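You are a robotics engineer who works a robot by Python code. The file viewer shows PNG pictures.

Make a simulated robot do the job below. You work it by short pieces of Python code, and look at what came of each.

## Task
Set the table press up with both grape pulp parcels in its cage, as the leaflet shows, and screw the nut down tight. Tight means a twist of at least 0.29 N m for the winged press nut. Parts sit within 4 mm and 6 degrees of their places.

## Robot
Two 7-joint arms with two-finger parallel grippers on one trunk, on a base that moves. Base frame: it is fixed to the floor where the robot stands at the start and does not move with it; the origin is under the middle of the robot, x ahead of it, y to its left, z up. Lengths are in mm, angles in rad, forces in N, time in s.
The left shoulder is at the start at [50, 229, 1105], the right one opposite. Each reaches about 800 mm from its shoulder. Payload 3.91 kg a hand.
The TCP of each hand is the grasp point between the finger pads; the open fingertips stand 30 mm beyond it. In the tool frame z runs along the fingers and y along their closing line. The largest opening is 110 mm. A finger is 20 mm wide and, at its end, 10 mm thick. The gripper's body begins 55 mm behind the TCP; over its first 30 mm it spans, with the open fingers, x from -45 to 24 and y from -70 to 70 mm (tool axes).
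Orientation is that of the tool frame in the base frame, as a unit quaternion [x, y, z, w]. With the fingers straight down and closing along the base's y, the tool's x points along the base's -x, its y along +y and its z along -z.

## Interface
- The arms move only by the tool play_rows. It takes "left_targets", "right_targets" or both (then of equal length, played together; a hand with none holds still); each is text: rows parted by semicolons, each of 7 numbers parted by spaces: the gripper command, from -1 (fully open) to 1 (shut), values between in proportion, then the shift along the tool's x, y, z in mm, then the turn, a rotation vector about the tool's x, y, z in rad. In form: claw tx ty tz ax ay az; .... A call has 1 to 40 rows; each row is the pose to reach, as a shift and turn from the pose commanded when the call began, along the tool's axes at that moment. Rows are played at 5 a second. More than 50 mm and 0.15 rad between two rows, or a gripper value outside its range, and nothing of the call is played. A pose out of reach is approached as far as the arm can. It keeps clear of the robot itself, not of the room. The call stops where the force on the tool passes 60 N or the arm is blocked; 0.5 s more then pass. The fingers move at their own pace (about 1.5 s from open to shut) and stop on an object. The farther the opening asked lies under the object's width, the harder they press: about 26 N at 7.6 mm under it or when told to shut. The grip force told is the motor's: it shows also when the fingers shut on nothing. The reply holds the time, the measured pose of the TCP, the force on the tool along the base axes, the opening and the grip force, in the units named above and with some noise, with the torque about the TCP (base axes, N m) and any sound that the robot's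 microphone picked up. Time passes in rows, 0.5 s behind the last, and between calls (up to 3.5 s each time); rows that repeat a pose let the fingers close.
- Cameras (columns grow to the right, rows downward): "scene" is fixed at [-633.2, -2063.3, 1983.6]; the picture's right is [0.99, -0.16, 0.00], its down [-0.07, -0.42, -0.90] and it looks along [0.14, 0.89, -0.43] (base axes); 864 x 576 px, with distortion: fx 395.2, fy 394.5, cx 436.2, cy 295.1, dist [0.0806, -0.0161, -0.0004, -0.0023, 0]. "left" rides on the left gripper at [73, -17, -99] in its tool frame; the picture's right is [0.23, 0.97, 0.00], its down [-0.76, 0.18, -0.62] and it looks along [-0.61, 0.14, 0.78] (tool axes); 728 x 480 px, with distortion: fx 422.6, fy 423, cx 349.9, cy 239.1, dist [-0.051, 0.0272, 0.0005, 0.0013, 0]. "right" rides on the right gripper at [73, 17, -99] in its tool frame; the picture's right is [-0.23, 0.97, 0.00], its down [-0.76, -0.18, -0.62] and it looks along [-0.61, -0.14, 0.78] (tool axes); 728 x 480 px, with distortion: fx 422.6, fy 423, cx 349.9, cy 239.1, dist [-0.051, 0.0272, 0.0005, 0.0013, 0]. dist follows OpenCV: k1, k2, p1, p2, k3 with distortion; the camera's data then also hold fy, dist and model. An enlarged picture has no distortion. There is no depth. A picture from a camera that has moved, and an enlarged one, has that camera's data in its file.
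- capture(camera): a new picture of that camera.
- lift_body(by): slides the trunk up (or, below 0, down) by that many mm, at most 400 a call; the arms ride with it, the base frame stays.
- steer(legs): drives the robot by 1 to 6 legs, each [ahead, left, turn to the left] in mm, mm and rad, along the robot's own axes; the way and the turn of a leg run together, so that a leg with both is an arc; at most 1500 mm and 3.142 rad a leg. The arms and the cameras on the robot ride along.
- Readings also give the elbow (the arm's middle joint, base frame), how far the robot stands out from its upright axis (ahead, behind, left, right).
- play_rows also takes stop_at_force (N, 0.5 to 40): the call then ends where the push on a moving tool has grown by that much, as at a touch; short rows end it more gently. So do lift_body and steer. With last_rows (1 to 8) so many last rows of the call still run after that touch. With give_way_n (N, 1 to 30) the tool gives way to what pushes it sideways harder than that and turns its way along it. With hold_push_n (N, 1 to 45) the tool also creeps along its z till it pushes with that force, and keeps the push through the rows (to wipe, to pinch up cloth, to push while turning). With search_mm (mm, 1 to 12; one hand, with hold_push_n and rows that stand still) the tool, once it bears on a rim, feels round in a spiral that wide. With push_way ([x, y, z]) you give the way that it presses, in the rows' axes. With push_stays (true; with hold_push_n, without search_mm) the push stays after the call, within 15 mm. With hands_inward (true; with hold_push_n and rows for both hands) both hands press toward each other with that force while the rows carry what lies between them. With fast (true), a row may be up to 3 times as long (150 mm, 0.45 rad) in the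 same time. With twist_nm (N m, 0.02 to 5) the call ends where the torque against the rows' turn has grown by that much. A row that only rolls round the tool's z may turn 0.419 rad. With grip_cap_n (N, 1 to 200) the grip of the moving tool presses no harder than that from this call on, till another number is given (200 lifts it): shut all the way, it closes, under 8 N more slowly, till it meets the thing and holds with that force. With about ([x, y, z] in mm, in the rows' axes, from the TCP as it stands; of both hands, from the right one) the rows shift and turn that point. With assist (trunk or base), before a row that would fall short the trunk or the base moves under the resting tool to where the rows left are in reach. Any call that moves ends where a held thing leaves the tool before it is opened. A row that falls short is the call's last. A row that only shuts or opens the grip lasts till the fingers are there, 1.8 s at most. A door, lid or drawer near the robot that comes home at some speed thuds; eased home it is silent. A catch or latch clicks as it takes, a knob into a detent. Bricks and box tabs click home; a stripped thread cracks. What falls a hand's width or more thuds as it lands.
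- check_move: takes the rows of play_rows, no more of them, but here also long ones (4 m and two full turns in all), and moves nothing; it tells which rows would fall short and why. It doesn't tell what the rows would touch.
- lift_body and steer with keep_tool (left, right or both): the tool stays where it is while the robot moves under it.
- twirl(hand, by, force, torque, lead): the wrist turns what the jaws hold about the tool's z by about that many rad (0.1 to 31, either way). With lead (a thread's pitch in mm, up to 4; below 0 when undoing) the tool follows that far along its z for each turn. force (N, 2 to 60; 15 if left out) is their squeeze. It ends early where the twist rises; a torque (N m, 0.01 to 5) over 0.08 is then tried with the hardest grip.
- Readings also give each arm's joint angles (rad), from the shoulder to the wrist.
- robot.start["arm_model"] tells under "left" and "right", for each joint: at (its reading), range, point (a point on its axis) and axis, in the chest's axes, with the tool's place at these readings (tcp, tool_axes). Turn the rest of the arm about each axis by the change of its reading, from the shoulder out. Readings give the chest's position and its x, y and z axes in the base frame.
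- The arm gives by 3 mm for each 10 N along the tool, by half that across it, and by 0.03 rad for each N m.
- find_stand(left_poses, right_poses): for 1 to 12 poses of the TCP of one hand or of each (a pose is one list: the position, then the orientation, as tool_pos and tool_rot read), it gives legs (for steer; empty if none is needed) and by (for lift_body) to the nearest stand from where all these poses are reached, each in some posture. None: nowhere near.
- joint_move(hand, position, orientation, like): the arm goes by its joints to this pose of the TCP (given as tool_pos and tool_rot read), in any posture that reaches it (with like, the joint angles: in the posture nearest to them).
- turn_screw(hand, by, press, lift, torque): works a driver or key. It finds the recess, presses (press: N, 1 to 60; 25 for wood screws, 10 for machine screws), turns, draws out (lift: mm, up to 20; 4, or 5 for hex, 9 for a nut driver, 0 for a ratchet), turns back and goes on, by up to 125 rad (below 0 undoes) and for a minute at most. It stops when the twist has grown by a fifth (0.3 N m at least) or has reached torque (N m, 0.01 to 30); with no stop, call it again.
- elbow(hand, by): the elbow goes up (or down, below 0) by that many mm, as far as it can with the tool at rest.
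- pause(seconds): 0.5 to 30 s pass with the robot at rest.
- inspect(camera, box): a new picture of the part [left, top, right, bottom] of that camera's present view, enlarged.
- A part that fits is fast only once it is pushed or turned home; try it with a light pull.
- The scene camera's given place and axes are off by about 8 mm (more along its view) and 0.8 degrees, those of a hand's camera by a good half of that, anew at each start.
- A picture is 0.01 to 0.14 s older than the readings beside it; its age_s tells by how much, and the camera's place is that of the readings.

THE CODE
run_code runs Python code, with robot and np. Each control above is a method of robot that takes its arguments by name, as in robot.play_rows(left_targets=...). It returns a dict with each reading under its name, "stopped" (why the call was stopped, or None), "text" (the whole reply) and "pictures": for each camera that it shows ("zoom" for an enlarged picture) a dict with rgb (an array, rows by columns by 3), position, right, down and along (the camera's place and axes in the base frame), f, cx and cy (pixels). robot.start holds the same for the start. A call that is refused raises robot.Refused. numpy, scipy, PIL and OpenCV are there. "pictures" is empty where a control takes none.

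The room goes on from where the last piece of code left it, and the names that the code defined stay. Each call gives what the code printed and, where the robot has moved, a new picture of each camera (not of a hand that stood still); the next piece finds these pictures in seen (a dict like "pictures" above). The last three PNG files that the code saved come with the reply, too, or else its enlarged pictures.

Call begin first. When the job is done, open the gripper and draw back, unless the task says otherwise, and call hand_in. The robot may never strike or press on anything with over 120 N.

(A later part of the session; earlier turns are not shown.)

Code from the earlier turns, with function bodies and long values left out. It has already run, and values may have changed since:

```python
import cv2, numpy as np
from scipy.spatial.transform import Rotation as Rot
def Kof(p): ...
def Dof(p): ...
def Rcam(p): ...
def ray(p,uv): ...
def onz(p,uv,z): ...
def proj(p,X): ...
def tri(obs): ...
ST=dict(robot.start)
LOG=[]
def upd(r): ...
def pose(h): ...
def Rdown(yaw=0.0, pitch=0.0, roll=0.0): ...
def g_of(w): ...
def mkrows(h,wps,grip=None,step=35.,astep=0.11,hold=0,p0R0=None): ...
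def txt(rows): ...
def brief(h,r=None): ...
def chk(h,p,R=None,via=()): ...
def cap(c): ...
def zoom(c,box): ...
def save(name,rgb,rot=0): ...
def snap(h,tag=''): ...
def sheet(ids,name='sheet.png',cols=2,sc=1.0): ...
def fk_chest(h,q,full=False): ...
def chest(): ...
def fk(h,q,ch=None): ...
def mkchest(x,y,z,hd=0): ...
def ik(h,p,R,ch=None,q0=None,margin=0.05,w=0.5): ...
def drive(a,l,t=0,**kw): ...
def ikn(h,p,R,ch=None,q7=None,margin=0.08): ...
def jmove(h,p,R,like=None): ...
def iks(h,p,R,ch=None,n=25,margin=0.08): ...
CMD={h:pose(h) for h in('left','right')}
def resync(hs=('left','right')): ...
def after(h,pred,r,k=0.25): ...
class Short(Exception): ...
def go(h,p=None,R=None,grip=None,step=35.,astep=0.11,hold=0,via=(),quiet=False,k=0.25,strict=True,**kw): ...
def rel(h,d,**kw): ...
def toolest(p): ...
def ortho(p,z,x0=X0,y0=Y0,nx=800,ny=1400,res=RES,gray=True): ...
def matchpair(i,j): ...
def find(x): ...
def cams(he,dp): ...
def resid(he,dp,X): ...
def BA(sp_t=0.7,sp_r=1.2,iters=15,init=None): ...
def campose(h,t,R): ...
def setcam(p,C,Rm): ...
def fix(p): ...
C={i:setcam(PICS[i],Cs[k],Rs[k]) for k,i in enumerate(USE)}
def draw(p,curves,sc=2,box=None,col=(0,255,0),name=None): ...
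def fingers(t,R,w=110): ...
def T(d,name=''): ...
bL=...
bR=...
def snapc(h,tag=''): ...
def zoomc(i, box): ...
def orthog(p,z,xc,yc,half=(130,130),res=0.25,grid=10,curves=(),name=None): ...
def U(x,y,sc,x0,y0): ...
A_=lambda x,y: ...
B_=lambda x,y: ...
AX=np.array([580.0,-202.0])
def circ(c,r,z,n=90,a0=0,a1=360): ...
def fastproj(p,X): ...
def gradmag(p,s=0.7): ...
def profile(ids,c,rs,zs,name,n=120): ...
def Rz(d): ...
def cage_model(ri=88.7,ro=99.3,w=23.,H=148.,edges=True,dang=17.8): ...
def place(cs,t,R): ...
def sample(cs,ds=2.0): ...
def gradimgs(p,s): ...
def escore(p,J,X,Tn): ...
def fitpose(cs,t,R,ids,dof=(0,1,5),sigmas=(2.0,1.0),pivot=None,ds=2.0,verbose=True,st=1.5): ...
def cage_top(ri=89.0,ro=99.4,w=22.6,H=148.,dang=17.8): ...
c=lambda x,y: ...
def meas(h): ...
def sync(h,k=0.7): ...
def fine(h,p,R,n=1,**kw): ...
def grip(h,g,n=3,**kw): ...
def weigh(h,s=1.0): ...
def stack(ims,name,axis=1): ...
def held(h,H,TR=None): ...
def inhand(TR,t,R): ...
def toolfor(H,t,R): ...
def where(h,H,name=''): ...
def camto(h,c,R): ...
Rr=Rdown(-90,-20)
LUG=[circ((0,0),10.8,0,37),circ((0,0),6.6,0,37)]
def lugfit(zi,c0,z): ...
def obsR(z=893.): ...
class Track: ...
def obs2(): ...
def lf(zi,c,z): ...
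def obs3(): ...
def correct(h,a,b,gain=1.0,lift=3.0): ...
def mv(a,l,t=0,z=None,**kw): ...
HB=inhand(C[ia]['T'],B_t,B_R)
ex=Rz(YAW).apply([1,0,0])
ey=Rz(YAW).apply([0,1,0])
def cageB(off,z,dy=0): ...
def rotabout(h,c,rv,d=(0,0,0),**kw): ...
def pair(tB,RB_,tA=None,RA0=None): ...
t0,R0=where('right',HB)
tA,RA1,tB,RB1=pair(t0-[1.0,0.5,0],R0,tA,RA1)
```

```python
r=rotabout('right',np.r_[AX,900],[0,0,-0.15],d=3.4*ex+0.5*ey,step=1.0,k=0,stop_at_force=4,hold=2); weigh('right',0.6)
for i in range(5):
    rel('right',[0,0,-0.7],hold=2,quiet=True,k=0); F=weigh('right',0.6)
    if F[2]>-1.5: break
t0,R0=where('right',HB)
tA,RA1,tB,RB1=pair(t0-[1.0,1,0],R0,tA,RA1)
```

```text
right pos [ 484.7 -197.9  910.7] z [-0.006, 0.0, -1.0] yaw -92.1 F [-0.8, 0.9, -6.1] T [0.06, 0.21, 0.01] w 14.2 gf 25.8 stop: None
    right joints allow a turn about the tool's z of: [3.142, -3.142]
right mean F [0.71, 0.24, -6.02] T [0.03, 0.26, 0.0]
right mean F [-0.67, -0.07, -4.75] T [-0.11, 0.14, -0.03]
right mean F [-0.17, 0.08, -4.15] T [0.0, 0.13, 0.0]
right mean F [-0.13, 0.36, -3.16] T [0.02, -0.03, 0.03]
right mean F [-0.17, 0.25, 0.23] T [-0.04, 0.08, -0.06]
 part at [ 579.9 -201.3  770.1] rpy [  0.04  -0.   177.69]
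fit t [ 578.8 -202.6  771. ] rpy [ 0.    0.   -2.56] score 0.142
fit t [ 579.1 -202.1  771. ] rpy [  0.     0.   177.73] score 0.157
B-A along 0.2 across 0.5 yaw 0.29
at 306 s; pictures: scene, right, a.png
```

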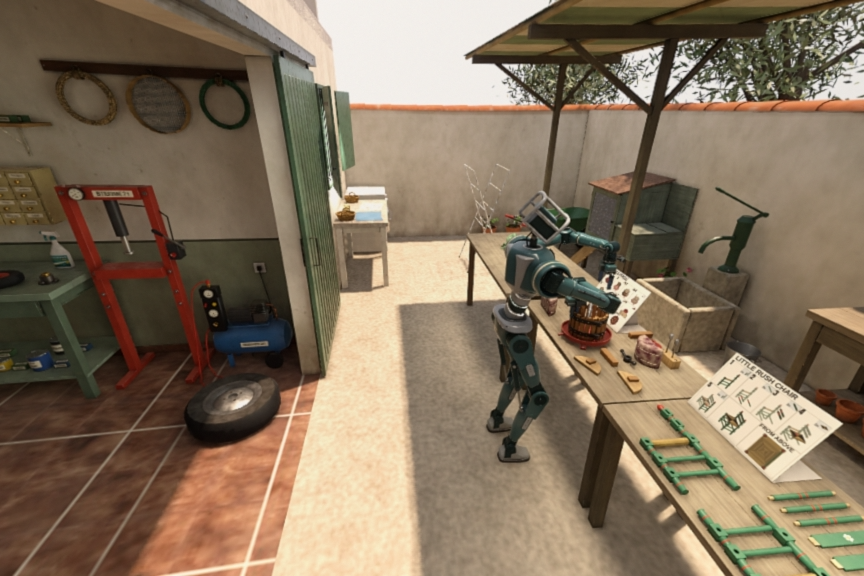

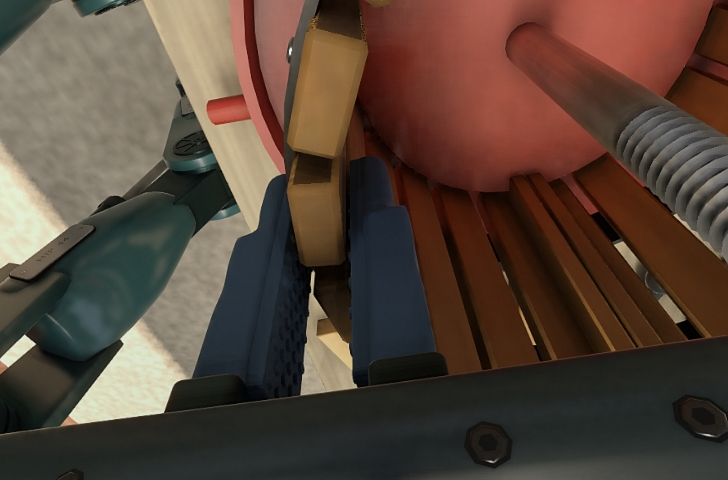

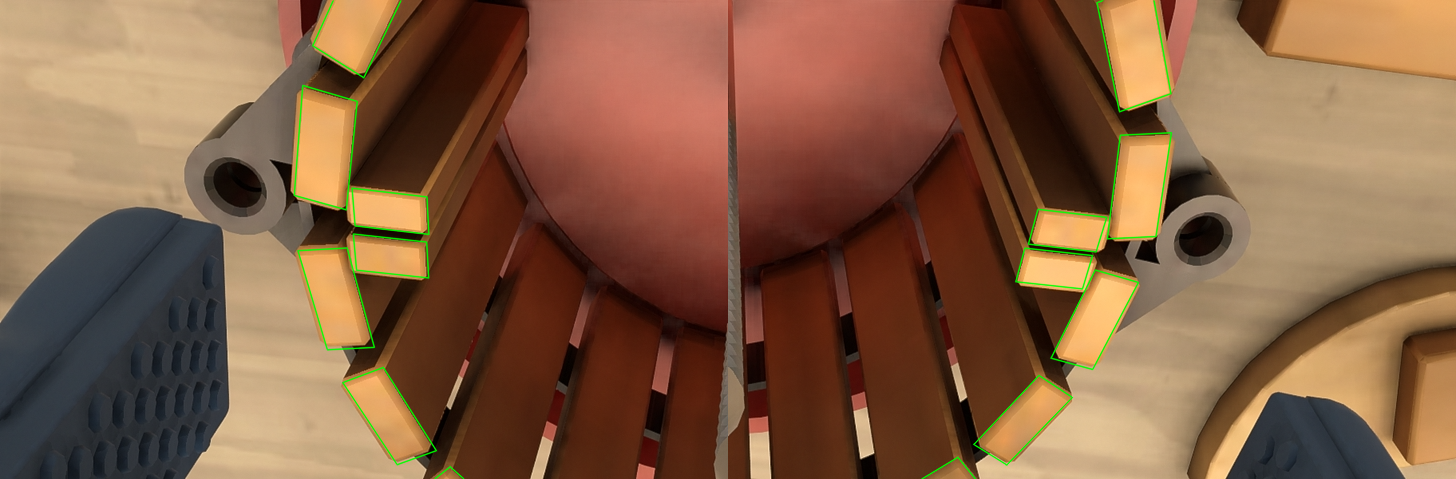

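```python
grip('right',g_of(34),n=4)
go('left',[640,-60,1110],Rdown(130,0))
rel('right',[0,0,60],step=10,stop_at_force=5)
go('right',[480,-260,1080],None,step=25)
go('right',camto('right',[575.9,-317.8,1170],Rr)+[0,-20,20],Rr,grip=-1)
fine('right',camto('right',[575.9,-317.8,1170],Rr),Rr,n=2); k1=snapc('right'); print(C[k1]['position'])
u,v=proj(C[k1],[575.9,-317.8,850])[0]; z=zoomc(k1,[u-45,v-30,u+45,v+30])
Rl=Rdown(90,-22)
go('left',camto('left',[584.5,-86,1170],Rl)+[0,20,20],Rl)
fine('left',camto('left',[584.5,-86,1170],Rl),Rl,n=2); j3=snapc('left'); print(C[j3]['position'])
u,v=proj(C[j3],[584.5,-86,850])[0]; z3=zoomc(j3,[u-45,v-30,u+45,v+30])
PL=lugfit(z3,bL,906); PR=lugfit(z,bR,906); print(PL,PR,PL-bL,PR-bR)
stack([draw(C[z3],place(LUG,PL,Rz(0)),1),draw(C[z],place(LUG,PR,Rz(0)),1)],'a.png')
```

```text
right pos [ 484.8 -197.3  908.2] z [0.0, 0.0, -1.0] yaw -92.1 F [0.4, -0.6, 0.1] T [0.03, 0.0, -0.01] w 34.4 gf 0.0 stop: None
    right joints allow a turn about the tool's z of: [3.316, -3.142]
left pos [ 638.2  -57.6 1111. ] z [0.003, -0.004, -1.0] yaw 130.0 F [0.0, -0.4, -0.1] T [0.02, -0.01, -0.02] w 109.7 gf 0.1 stop: None
    left joints allow a turn about the tool's z of: [2.967, -2.967]
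right pos [ 487.  -197.4  967.7] z [-0.006, 0.003, -1.0] yaw -92.1 F [-0.6, 0.4, 0.7] T [-0.01, 0.0, 0.01] w 34.4 gf 0.0 stop: None
    right joints allow a turn about the tool's z of: [2.967, -3.142]
right pos [ 475.6 -259.6 1080. ] z [-0.007, 0.004, -1.0] yaw -92.1 F [-0.4, 0.4, -0.2] T [-0.03, -0.01, 0.02] w 34.4 gf 0.0 stop: None
    right joints allow a turn about the tool's z of: [2.793, -3.142]
right pos [ 554.6 -369.7 1083.2] z [0.001, 0.343, -0.94] yaw -90.2 F [-0.4, -0.5, 0.1] T [-0.04, -0.02, -0.02] w 109.9 gf 0.2 stop: None
    right joints allow a turn about the tool's z of: [3.491, -2.443]
right at [ 554.8 -353.8 1065.8] err [-0.1 -0.7  0.7] rot err deg [-0.15 -0.22 -0.05] F [-0.6, 0.4, 0.3] w 109.9 None
[ 575.41 -318.26 1170.67]
left pos [ 570.7  -37.3 1077.5] z [-0.003, -0.374, -0.928] yaw 89.5 F [0.1, 0.1, -0.5] T [0.0, 0.01, -0.02] w 109.7 gf 0.1 stop: None
    left joints allow a turn about the tool's z of: [2.269, -3.665]
left at [ 569.8  -55.1 1054.4] err [ 0.   1.1 -1. ] rot err deg [0.09 0.17 0.03] F [-0.1, 1.0, -0.1] w 109.7 None
[ 584.89  -85.06 1168.92]
[584.47 -84.87 906.  ] [ 574.66 -317.82  906.  ] [ -0.07   1.08 120.26] [ -1.2   -0.01 120.79]
at 320 s; pictures: scene, right, left, a.png
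```

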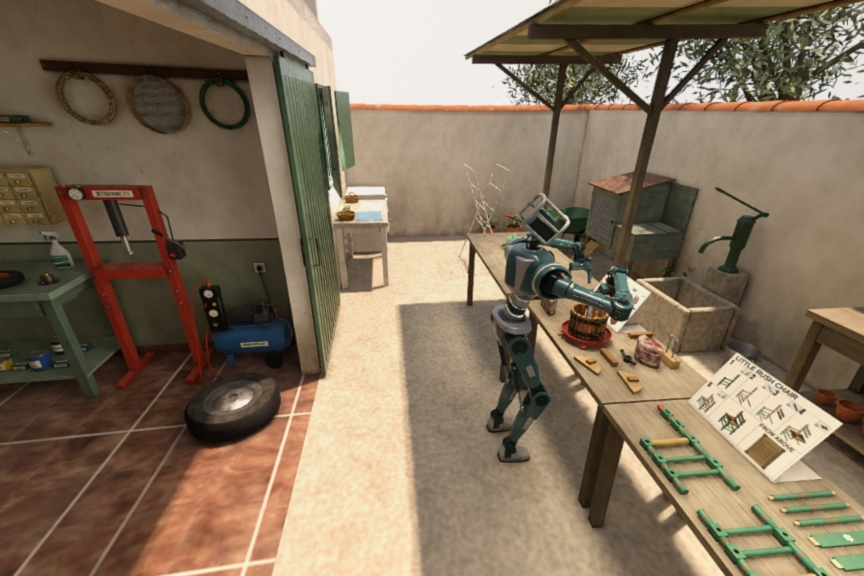

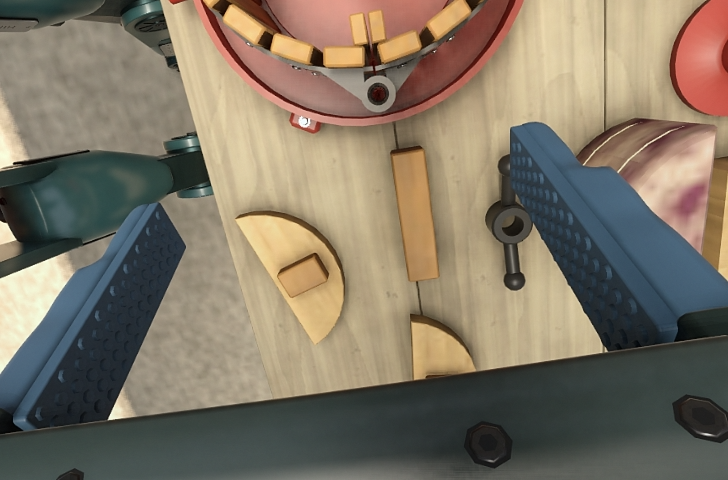

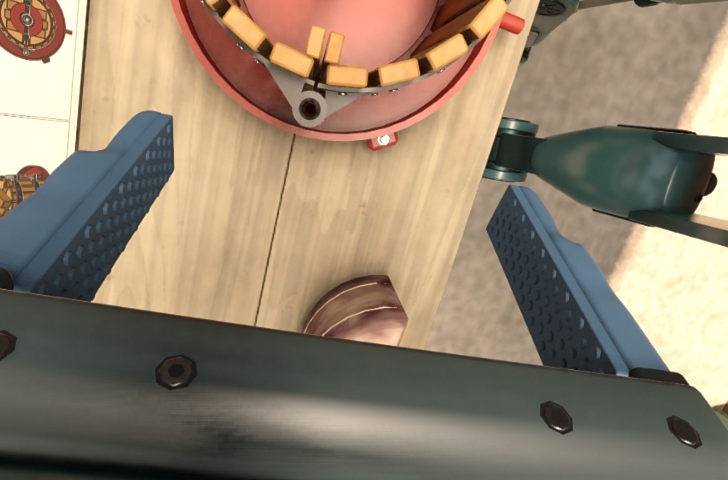

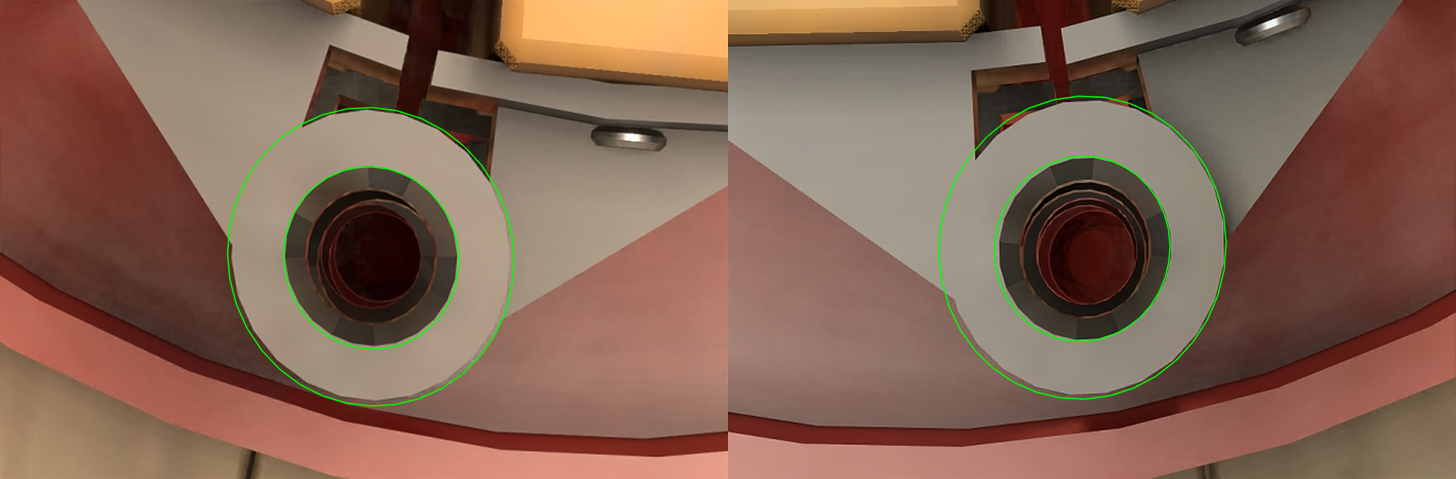

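```python
go('left',[560,60,1130],Rdown(90,0))
go('right',[600,-480,1110],Rdown(-130,0))
mv(40,-45,z=1190)
ids=[]
go('right',[800,-500,1020],Rdown(180,-20)); 
go('right',[880,-500,1000],Rdown(180,-35),hold=3); ids.append(snapc('right'))
go('right',[800,-440,1000],Rdown(270,0),hold=3); ids.append(snapc('right'))
go('right',[760,-480,960],Rdown(345,15),hold=3); ids.append(snapc('right'))
sheet(ids)
```

```text
left pos [ 559.5   62.9 1131.3] z [0.003, -0.003, -1.0] yaw 90.1 F [-0.5, -0.4, -0.7] T [0.02, 0.01, 0.0] w 109.7 gf 0.0 stop: None
    left joints allow a turn about the tool's z of: [2.269, -3.665]
right pos [ 598.  -483.4 1112. ] z [0.0, 0.0, -1.0] yaw -129.9 F [-0.2, -0.2, 0.6] T [0.01, 0.03, 0.02] w 109.9 gf 0.0 stop: None
    right joints allow a turn about the tool's z of: [2.967, -2.967]
dt 1.40 [187.2, -273.7, -0.005] [189.9, -270.6, 1233.9] [536.0, 295.0, 561.0, 537.0] None
trunk [188.9, -271.6, 1192.6] None
left pos [ 600.5   13.6 1088.8] z [0.001, -0.001, -1.0] yaw 90.0 F [0.5, 0.5, -0.3] T [0.01, -0.02, -0.01] w 109.7 gf 0.1 stop: None
right pos [ 637.9 -531.  1066. ] z [0.0, 0.0, -1.0] yaw -129.8 F [-0.3, 0.2, 0.5] T [0.02, 0.01, 0.0] w 109.9 gf 0.0 stop: None
right pos [ 801.2 -500.5 1020.2] z [0.343, -0.004, -0.939] yaw 180.0 F [0.2, 0.6, 0.4] T [0.0, -0.01, 0.02] w 109.9 gf 0.0 stop: None
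    right joints allow a turn about the tool's z of: [2.793, -3.665]
right pos [ 880.3 -499.2 1002.2] z [0.572, -0.001, -0.82] yaw 179.9 F [1.1, 0.5, 0.1] T [-0.03, -0.02, 0.0] w 109.9 gf 0.0 stop: None
    right joints allow a turn about the tool's z of: [2.793, -3.665]
right pos [ 800.8 -438.9 1001.2] z [-0.003, 0.0, -1.0] yaw -90.0 F [0.2, 0.4, -0.1] T [0.05, 0.0, 0.02] w 109.9 gf 0.0 stop: None
    right joints allow a turn about the tool's z of: [4.014, -1.92]
right pos [ 758.6 -480.6  960.6] z [0.247, -0.067, -0.967] yaw -15.1 F [0.4, -0.2, 0.2] T [-0.02, -0.01, 0.02] w 109.9 gf 0.1 stop: None
    right joints allow a turn about the tool's z of: [5.585, -0.873]
at 337 s; pictures: scene, right, left, sheet.png
```

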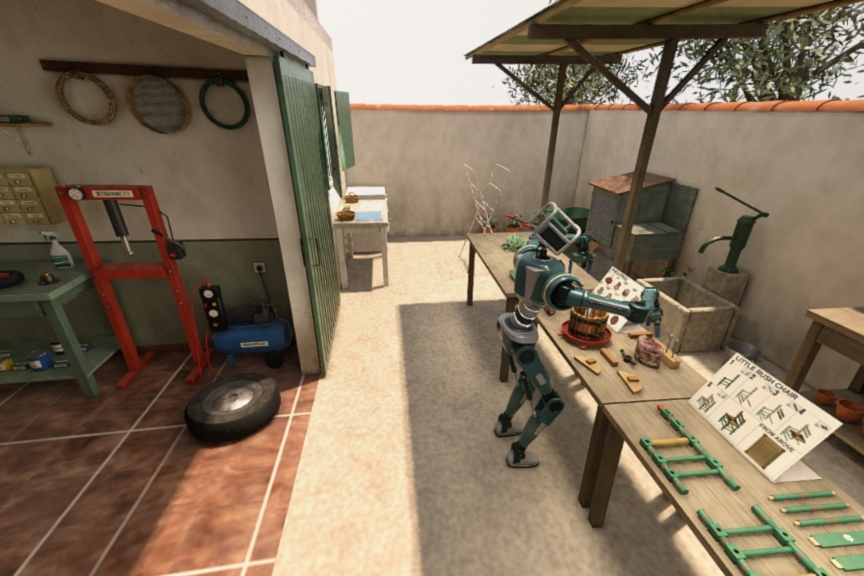

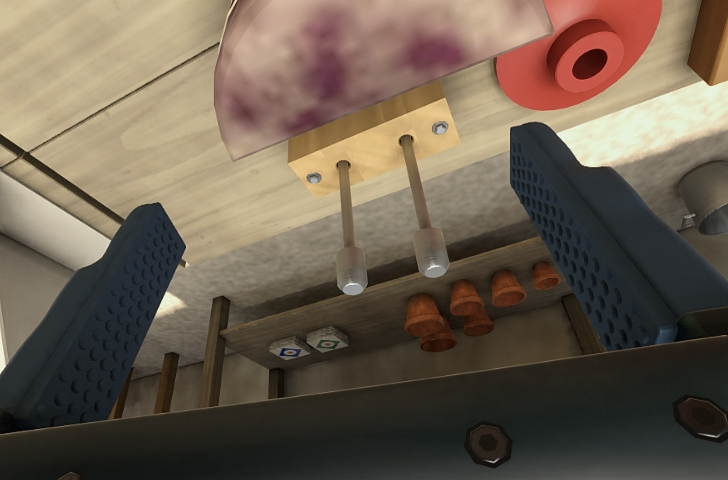

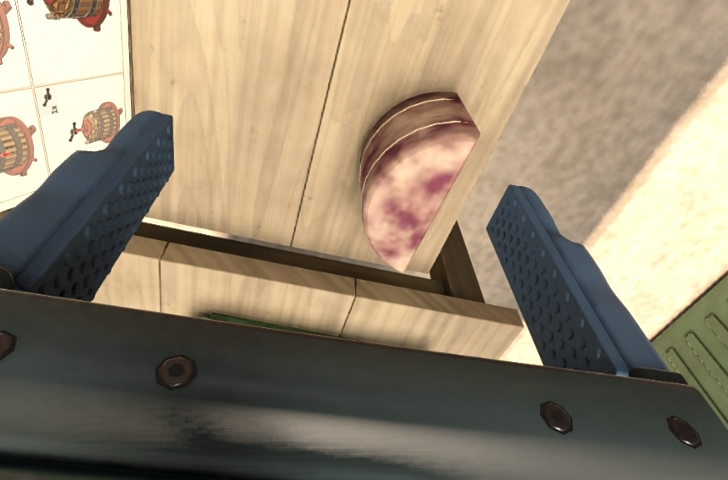

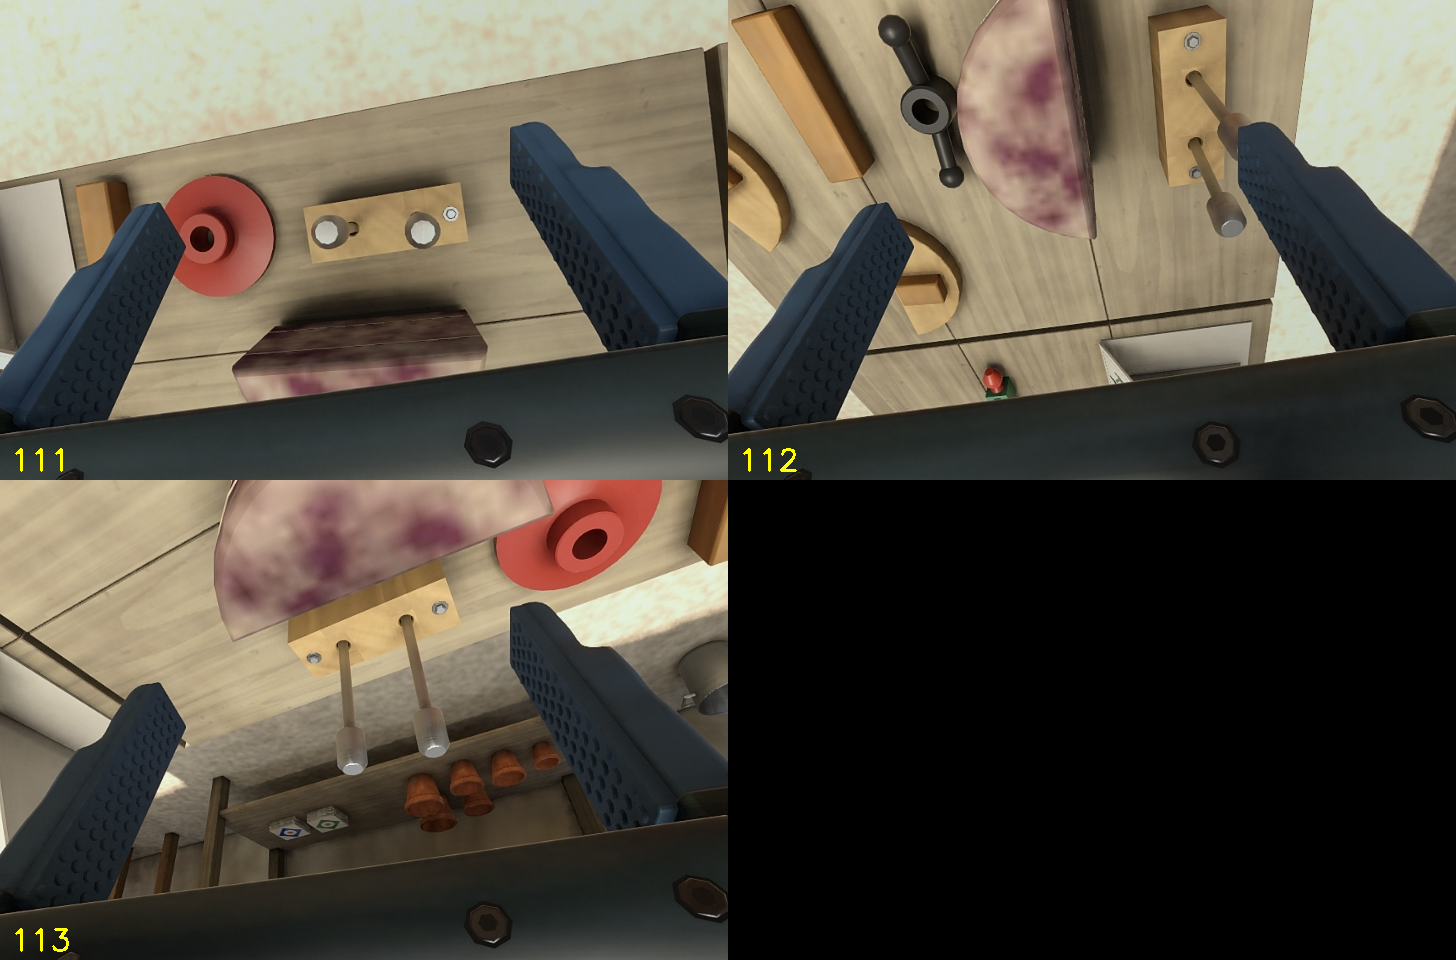

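```python
p1=T({111:(423,232),112:(505,227),113:(353,289)},'pin1'); p2=T({111:(326,233),113:(434,271),32:(444,317)},'pin2')
h1=T({112:(469,144),113:(343,165),32:(375,257)},'hole1'); h2=T({112:(466,77),113:(406,140),111:(351,229),32:(427,251)},'hole2')
z=zoomc(113,[300,120,480,310])
def pin_model(cam=None):
    # origin at head top, z up
    return [circ((0,0),5.3,0,25),circ((0,0),8,-4,25),circ((0,0),8,-27,25)]
def cylsil(p,a,b,r):
    a=np.array(a,float);b=np.array(b,float); d=(b-a)/np.linalg.norm(b-a); v=a-p['position']; n=np.cross(d,v); n/=np.linalg.norm(n)
    return [np.array([a+s*r*n,b+s*r*n]) for s in(-1,1)]
def alignz(d):
    d=np.array(d,float)/np.linalg.norm(d); ax=np.cross([0,0,1],d); s=np.linalg.norm(ax); return Rot.from_rotvec(ax/s*np.arcsin(s)) if s>1e-9 else Rz(0)
def pincurves(p,top,d,L=152):
    d=np.array(d)/np.linalg.norm(d); return place(pin_model(),top,alignz(d))+cylsil(p,top-27*d,top-L*d,3.5)+cylsil(p,top-4*d,top-27*d,8)+place([circ((0,0),3.5,-L,15)],top,alignz(d))
draw(C[z],pincurves(C[z],p1,p1-h1)+pincurves(C[z],p2,p2-h2),2,name='a.png')
```

```text
pin1 [ 874.9 -527.   899.4] [0.9, 0.9, 0.1]
pin2 [ 882.8 -479.4  899.9] [0.2, 0.3, 0.3]
hole1 [ 879.2 -529.3  788.8] [1.3, 0.3, 1.1]
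hole2 [ 879.9 -478.1  789.9] [1.1, 0.3, 0.6, 0.6]
at 337 s; pictures: a.png
```

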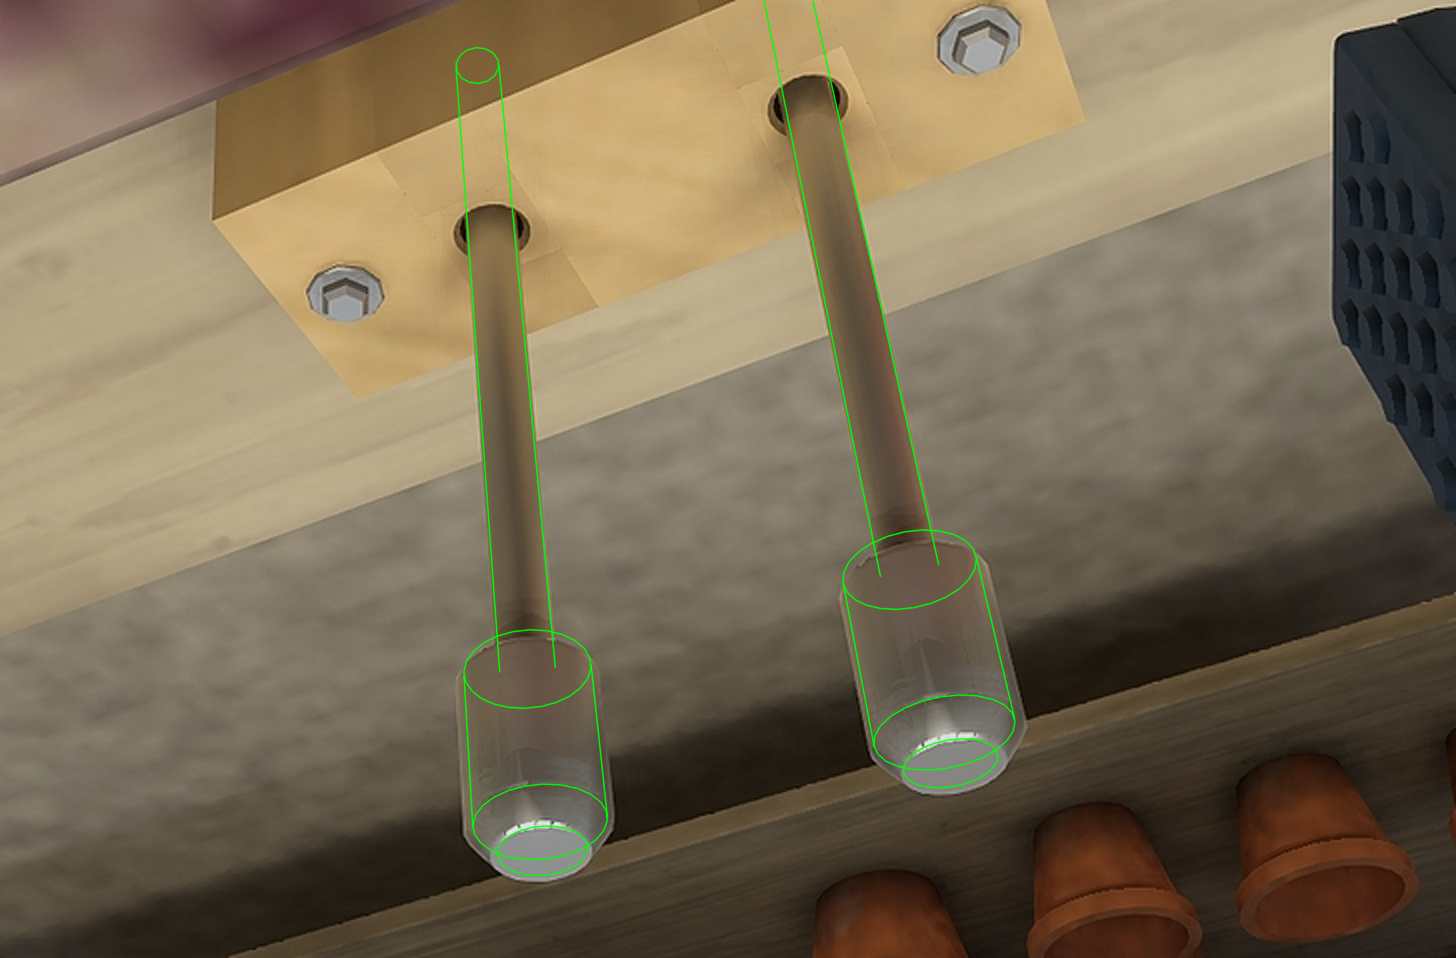

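```python
def pingrasp(p,hole):
    d=(p-hole)/np.linalg.norm(p-hole); R=alignz(d)*Rdown(180,-20); c=p-13*d
    return c-R.apply([0,0,19]),R,d
gp,Rg,d=pingrasp(p1,h1); print(gp,ikn('right',gp,Rg),ikn('right',gp+[0,0,100],Rg))
go('right',[760,-500,1010],Rdown(270,0))
go('right',gp+70*d,Rg,grip=g_of(34))
fine('right',gp+35*d,Rg,step=15)
fine('right',gp,Rg,step=8,stop_at_force=4)
fine('right',gp,Rg)
i=snapc('right'); draw(C[i],pincurves(C[i],p1,d),2,(150,0,600,400),name='a.png')
```

```text
[ 868.2  -526.89  904.04] (array([ 1.49,  0.45, -1.86,  0.87, -1.62,  0.93,  0.5 ]), np.float64(0.002995500742953522)) (array([ 1.67,  0.5 , -1.83,  0.97, -1.58,  1.11,  0.5 ]), np.float64(0.0022272844402701003))
right pos [ 760.  -498.1 1010.2] z [0.0, 0.0, -1.0] yaw -89.8 F [-0.6, -0.4, 0.1] T [0.04, -0.03, 0.02] w 109.9 gf 0.0 stop: None
    right joints allow a turn about the tool's z of: [3.84, -1.92]
right pos [ 865.5 -524.9  973.4] z [0.381, -0.014, -0.925] yaw 179.7 F [0.1, 0.1, 0.3] T [-0.02, 0.02, -0.01] w 33.7 gf 0.0 stop: None
    right joints allow a turn about the tool's z of: [2.618, -3.491]
right at [ 865.7 -527.6  937.5] err [-1.1 -1.4 -1.5] rot err deg [-0.24 -0.07 -0.03] F [0.1, 0.3, 1.0] w 33.7 None
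right at [ 869.  -525.6  906.3] err [0.8 1.2 2.2] rot err deg [-0.24 -0.15 -0.08] F [0.5, 0.3, 0.4] w 33.7 None
right at [ 866.7 -526.4  903.8] err [-1.5  0.5 -0.2] rot err deg [0.27 0.2  0.19] F [0.1, -0.1, 0.5] w 33.7 None
at 347 s; pictures: scene, right, a.png
```

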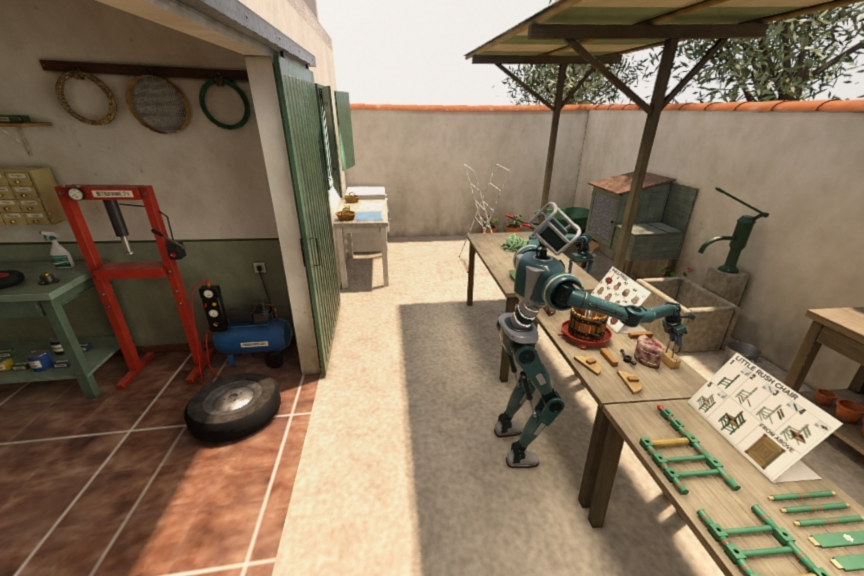

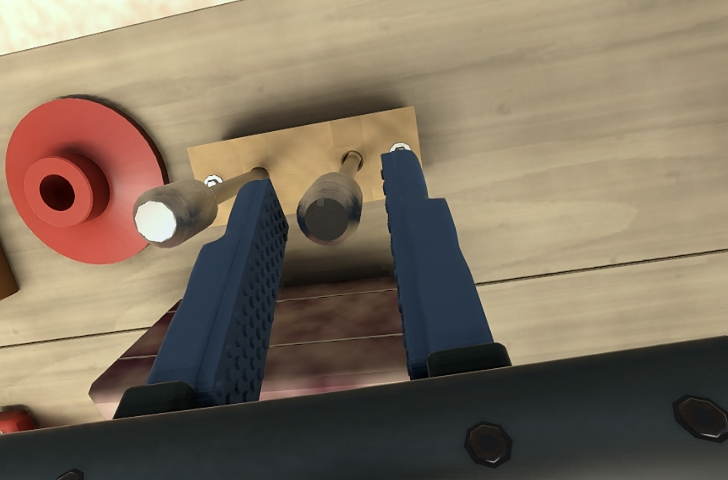

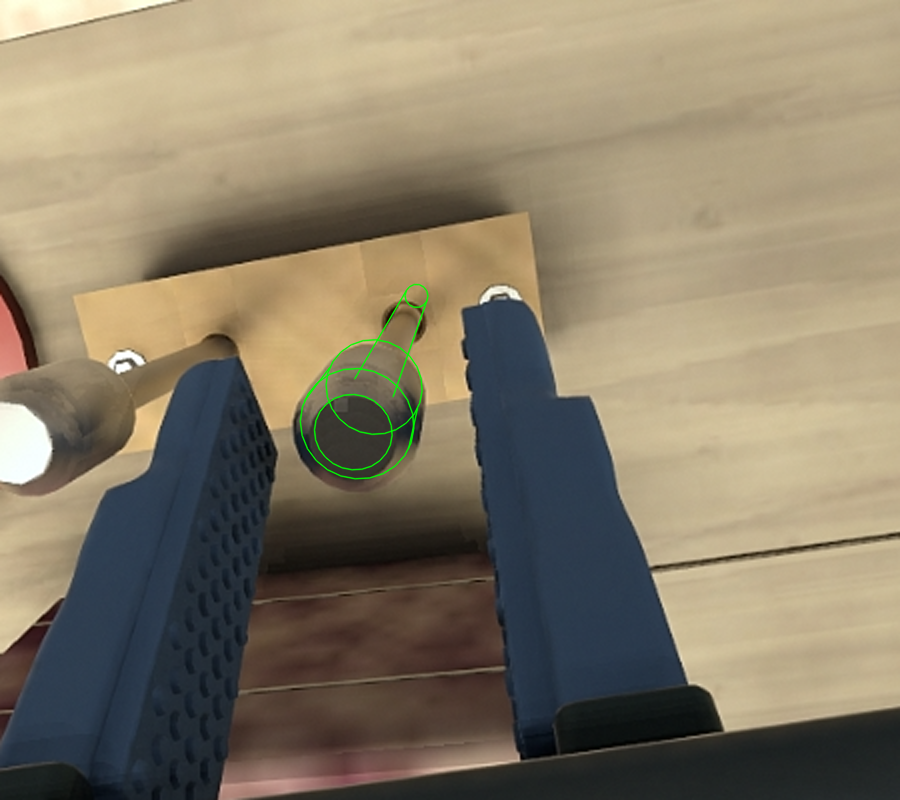

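```python
def fine(h,p,R,n=1,ks=0.4,**kw):
    for i in range(n):
        sync(h,ks); r=go(h,p,R,hold=2,quiet=True,k=0.0,**kw)
    m,Rm=meas(h); print(h,'at',np.round(m,1),'err',np.round(m-p,1),'rot err deg',np.round(np.degrees((Rm*R.inv()).as_rotvec()),2),'F',ST[h+'_ft_force'],'w',ST[h+'_grip_width'],r['stopped']); return r
grip('right',g_of(23)); grip('right',1.0)
ia=snapc('right'); HP=inhand(C[ia]['T'],p1,alignz(d))
rel('right',70*d,step=6,stop_at_force=8); weigh('right')
rel('right',[0,0,90],step=20)
# pin vertical, tool yaw 270
def pintool(top,yaw,H):
    Rt=Rdown(yaw,-20); dd=(Rt*H[1]).apply([0,0,1]); Rt=alignz(dd).inv()*Rt
    return np.array(top,float)-Rt.apply(H[0]),Rt
go('right',*pintool([700,-420,1100],225,HP))
go('right',*pintool([PR[0],PR[1],1095],268,HP),step=25,hold=3)
go('left',[520,-80,1110],Rdown(200,0))
go('left',[620,-120,1090],Rdown(250,20),hold=3)
ib=snapc('right'); ic=snapc('left')
```

```text
right pos [ 865.9 -527.5  903.9] z [0.375, -0.013, -0.927] yaw -179.8 F [0.0, 0.0, 0.5] T [0.01, -0.02, -0.01] w 22.4 gf 0.0 stop: None
    right joints allow a turn about the tool's z of: [2.618, -3.491]
right pos [ 865.9 -527.5  903.9] z [0.375, -0.013, -0.927] yaw -179.8 F [0.3, 0.1, -0.1] T [0.02, 0.03, -0.03] w 16.8 gf 25.8 stop: None
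    right joints allow a turn about the tool's z of: [2.618, -3.491]
right pos [ 866.4 -526.4  972.3] z [0.375, -0.013, -0.927] yaw -179.8 F [-0.4, -0.3, -1.7] T [-0.02, 0.01, 0.03] w 16.8 gf 26.4 stop: None
    right joints allow a turn about the tool's z of: [2.618, -3.491]
right mean F [-0.27, 0.07, -1.17] T [0.01, 0.01, -0.03]
right pos [ 866.2 -524.8 1065.1] z [0.375, -0.015, -0.927] yaw -180.0 F [-0.8, 0.0, -0.4] T [0.0, 0.03, 0.02] w 16.8 gf 26.0 stop: None
    right joints allow a turn about the tool's z of: [2.618, -3.316]
right pos [ 694.4 -425.8 1107.1] z [0.23, 0.241, -0.943] yaw -134.7 F [-0.4, 0.3, -0.9] T [0.01, 0.01, -0.01] w 16.8 gf 26.0 stop: None
    right joints allow a turn about the tool's z of: [2.793, -3.142]
right pos [ 572.4 -327.  1098.6] z [0.003, 0.345, -0.938] yaw -91.9 F [0.8, -0.3, -0.7] T [0.02, -0.01, 0.01] w 16.8 gf 26.0 stop: None
    right joints allow a turn about the tool's z of: [3.142, -2.793]
left pos [ 517.   -81.2 1108.7] z [0.002, 0.0, -1.0] yaw -160.0 F [0.8, 0.3, -0.4] T [-0.01, -0.03, 0.01] w 109.7 gf 0.1 stop: None
    left joints allow a turn about the tool's z of: [4.712, -1.396]
left pos [ 621.8 -119.3 1089.1] z [-0.118, -0.32, -0.94] yaw -110.2 F [0.0, 0.6, 1.0] T [-0.03, -0.02, -0.01] w 109.7 gf 0.1 stop: None
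    left joints allow a turn about the tool's z of: [5.236, -0.873]
at 365 s; pictures: scene, right, left
```

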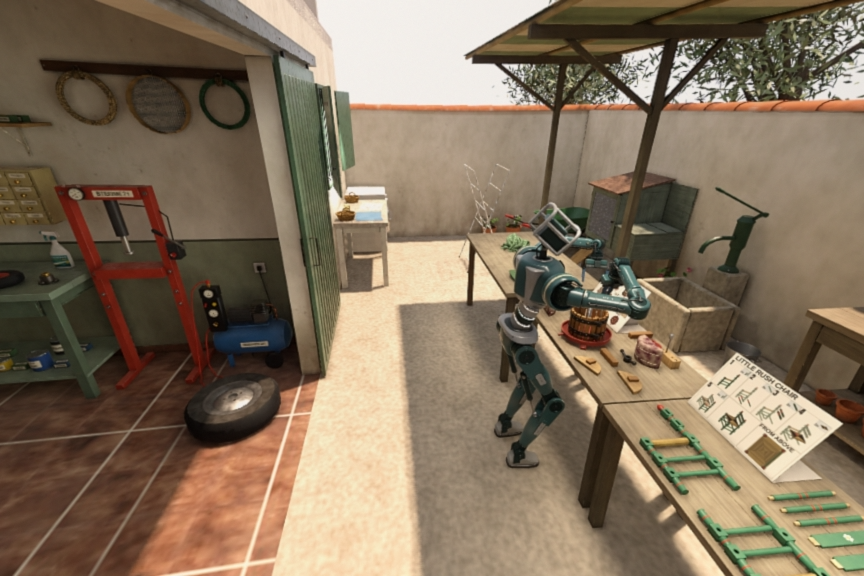

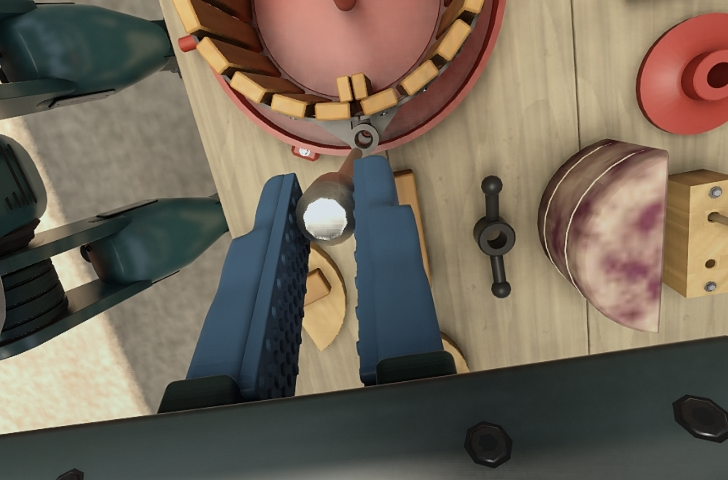

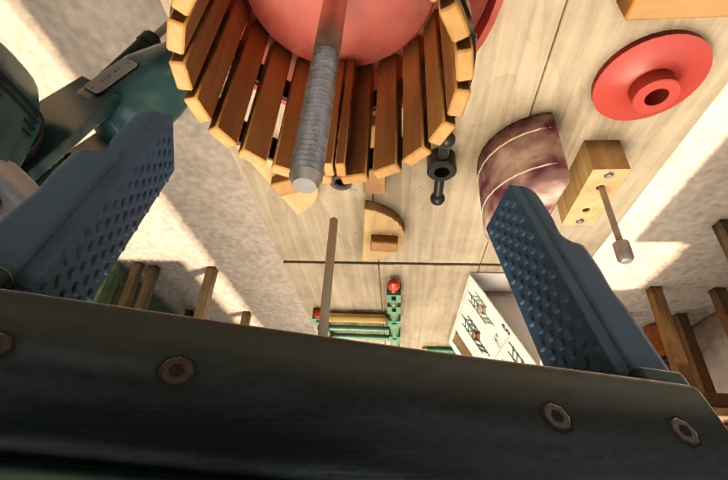

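```python
def pin_model(cam=None): return [circ((0,0),5.8,0,25),circ((0,0),9,-3.5,25),circ((0,0),9,-25.5,25)]
def pincurves(p,top,d,L=152):
    d=np.array(d)/np.linalg.norm(d); return place(pin_model(),top,alignz(d))+cylsil(p,top-27*d,top-L*d,3.5)+cylsil(p,top-4*d,top-25*d,9)+place([circ((0,0),3.5,-L,15)],top,alignz(d))
t0,R0=held('right',HP,C[ib]['T']); dd=R0.apply([0,0,1]); print(t0,dd)
z1=zoomc(ib,[290,110,410,250]); z2=zoomc(ic,[270,170,400,340])
stack([draw(C[z1],pincurves(C[z1],t0,dd)+place(LUG,PR,Rz(0)),2,(150,0,600,479)),draw(C[z2],pincurves(C[z2],t0,dd)+place(LUG,PR,Rz(0)),2,(200,0,500,479))],'a.png')
```

```text
[ 573.58 -318.81 1094.62] [ 0.   -0.01  1.  ]
at 365 s; pictures: a.png
```

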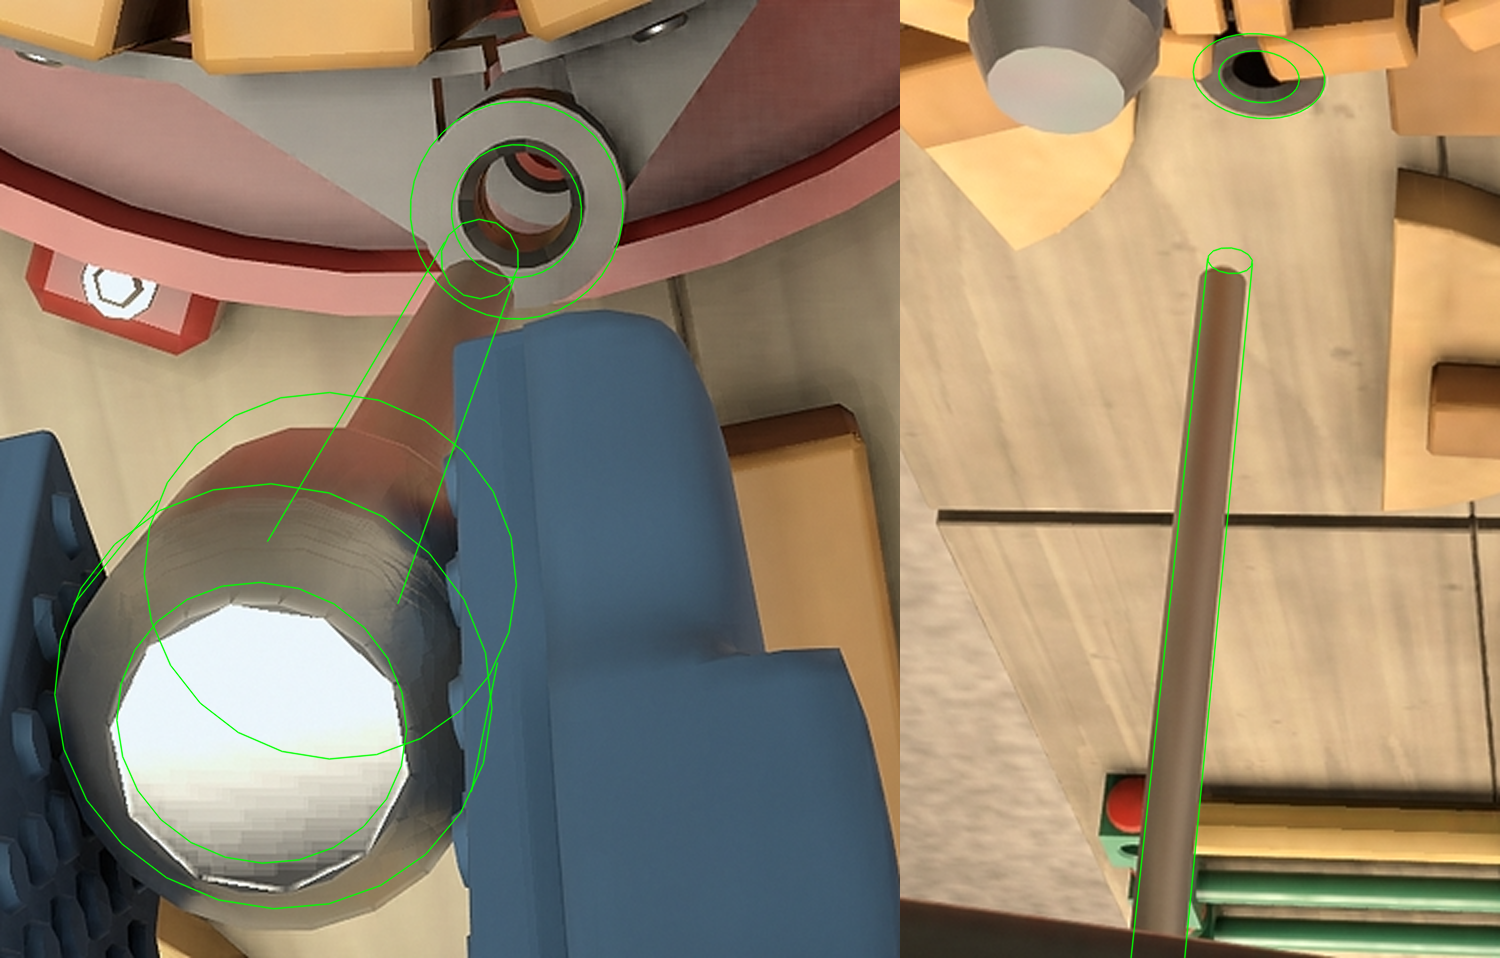

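```python
tip=T({z1:U(474,293,2,150,0),z2:U(322,277,2,200,0)},'tip')
top=onz(C[z1],U(260,747,2,150,0),t0[2]); print(top,np.linalg.norm(top-tip),(top-tip)/np.linalg.norm(top-tip))
LP=np.linalg.norm(top-tip)
HP=inhand(C[ib]['T'],top,alignz(top-tip))
fine('right',*pintool([PR[0]+0.4,PR[1],906+LP+6],268,HP),step=8)
ib=snapc('right')
t0,R0=held('right',HP,C[ib]['T']); dd=R0.apply([0,0,1]); print(t0,dd,t0-LP*dd)
z1=zoomc(ib,[310,120,400,190]); z2=zoomc(ic,[300,160,380,230])
stack([draw(C[z1],pincurves(C[z1],t0,dd,LP)+place(LUG,PR,Rz(0)),1),draw(C[z2],pincurves(C[z2],t0,dd,LP)+place(LUG,PR,Rz(0)),1)],'a.png')
```

```text
tip [ 571.8 -320.6  943.9] [0.2, 0.2]
[ 573.3  -319.7  1094.62] 150.71194048516813 [0.01 0.01 1.  ]
right at [ 576.  -324.9 1067.7] err [1.3 0.1 0.4] rot err deg [ 0.05  0.12 -0.01] F [-0.2, 0.6, -0.4] w 16.8 None
[ 576.36 -317.67 1063.13] [ 0. -0.  1.] [ 576.04 -317.54  912.42]
at 367 s; pictures: scene, right, a.png
```

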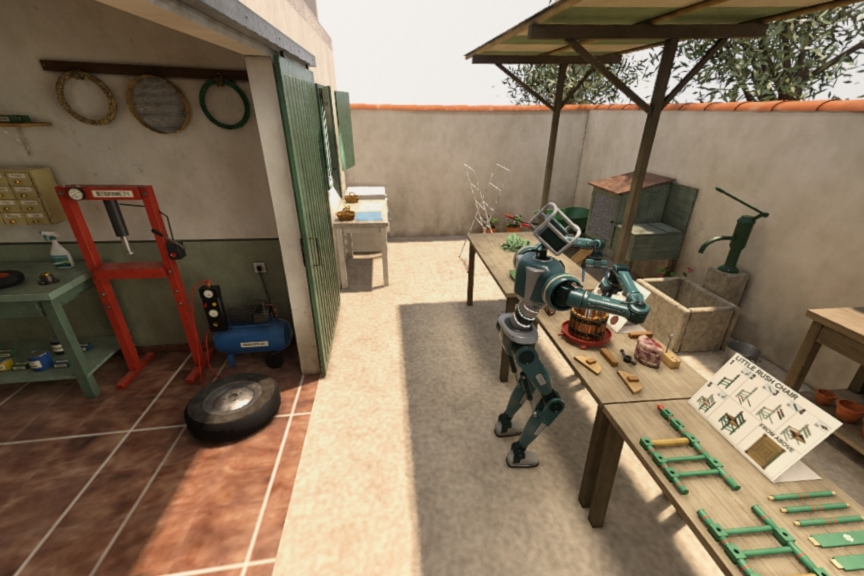

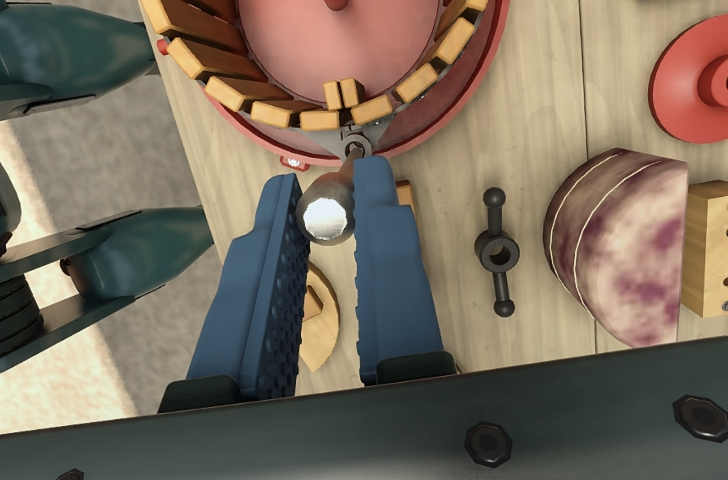

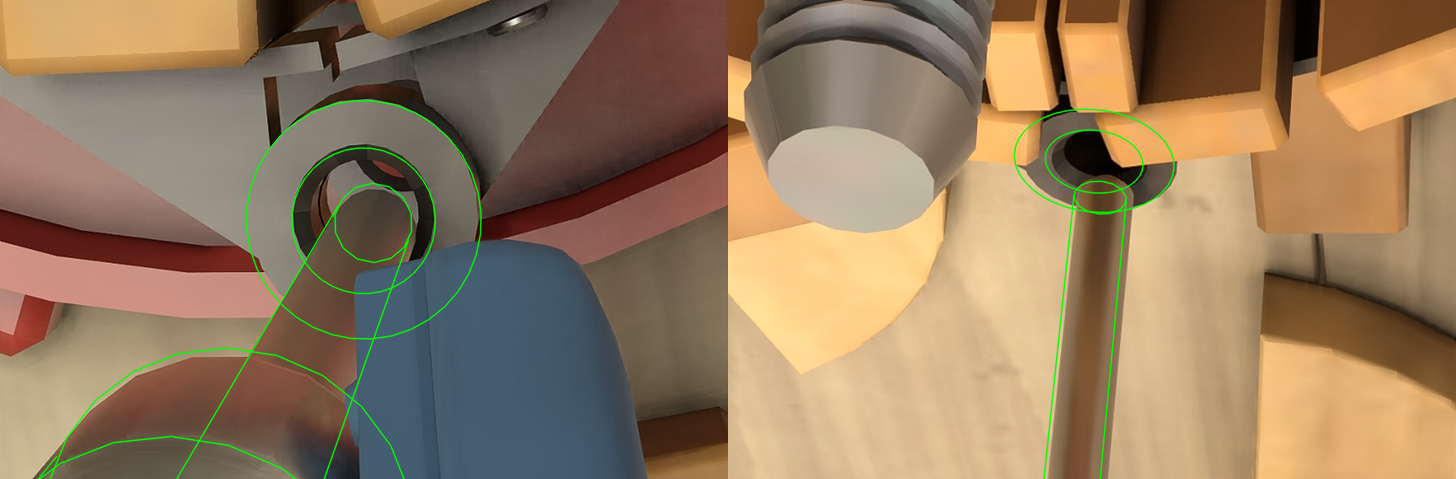

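```python
def tipat(h='right'):
    t,R=held(h,HP); d=R.apply([0,0,1]); print('   top',np.round(t,1),'tip',np.round(t-LP*d,1)); return t
rel('right',[-1.1,0,0],hold=2,k=0,quiet=True)
for dz in(-35,-50,-30,-12):
    r=rel('right',[0,0,dz],step=4,k=0.2,stop_at_force=5); tipat()
    if r['stopped']: break
```

```text
right pos [ 574.2 -325.  1031.3] z [0.014, 0.351, -0.936] yaw -91.9 F [0.3, -0.5, -1.7] T [0.0, -0.07, 0.0] w 16.8 gf 25.9 stop: None
    right joints allow a turn about the tool's z of: [3.142, -2.793]
   top [ 574.4 -317.8 1027. ] tip [ 574.3 -317.7  876.3]
right pos [ 573.6 -325.4  981.3] z [0.012, 0.348, -0.938] yaw -92.0 F [-0.4, 1.4, -1.8] T [0.02, -0.02, 0.01] w 16.8 gf 26.4 stop: None
    right joints allow a turn about the tool's z of: [3.142, -2.793]
   top [ 574.6 -317.5  976.2] tip [ 574.2 -317.8  825.5]
right pos [ 574.2 -325.3  952.4] z [0.012, 0.348, -0.938] yaw -92.0 F [0.3, 0.3, -0.9] T [0.01, -0.02, 0.0] w 16.8 gf 25.6 stop: None
    right joints allow a turn about the tool's z of: [3.491, -2.793]
   top [ 575.1 -317.4  947.7] tip [ 574.7 -317.5  797. ]
right pos [ 575.6 -324.5  939.5] z [0.012, 0.348, -0.938] yaw -92.0 F [0.2, -0.1, -0.9] T [0.02, 0.0, 0.03] w 16.8 gf 26.3 stop: None
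    right joints allow a turn about the tool's z of: [3.316, -2.793]
   top [ 575.9 -317.   935.5] tip [ 575.7 -317.3  784.8]
at 376 s; pictures: scene, right
```

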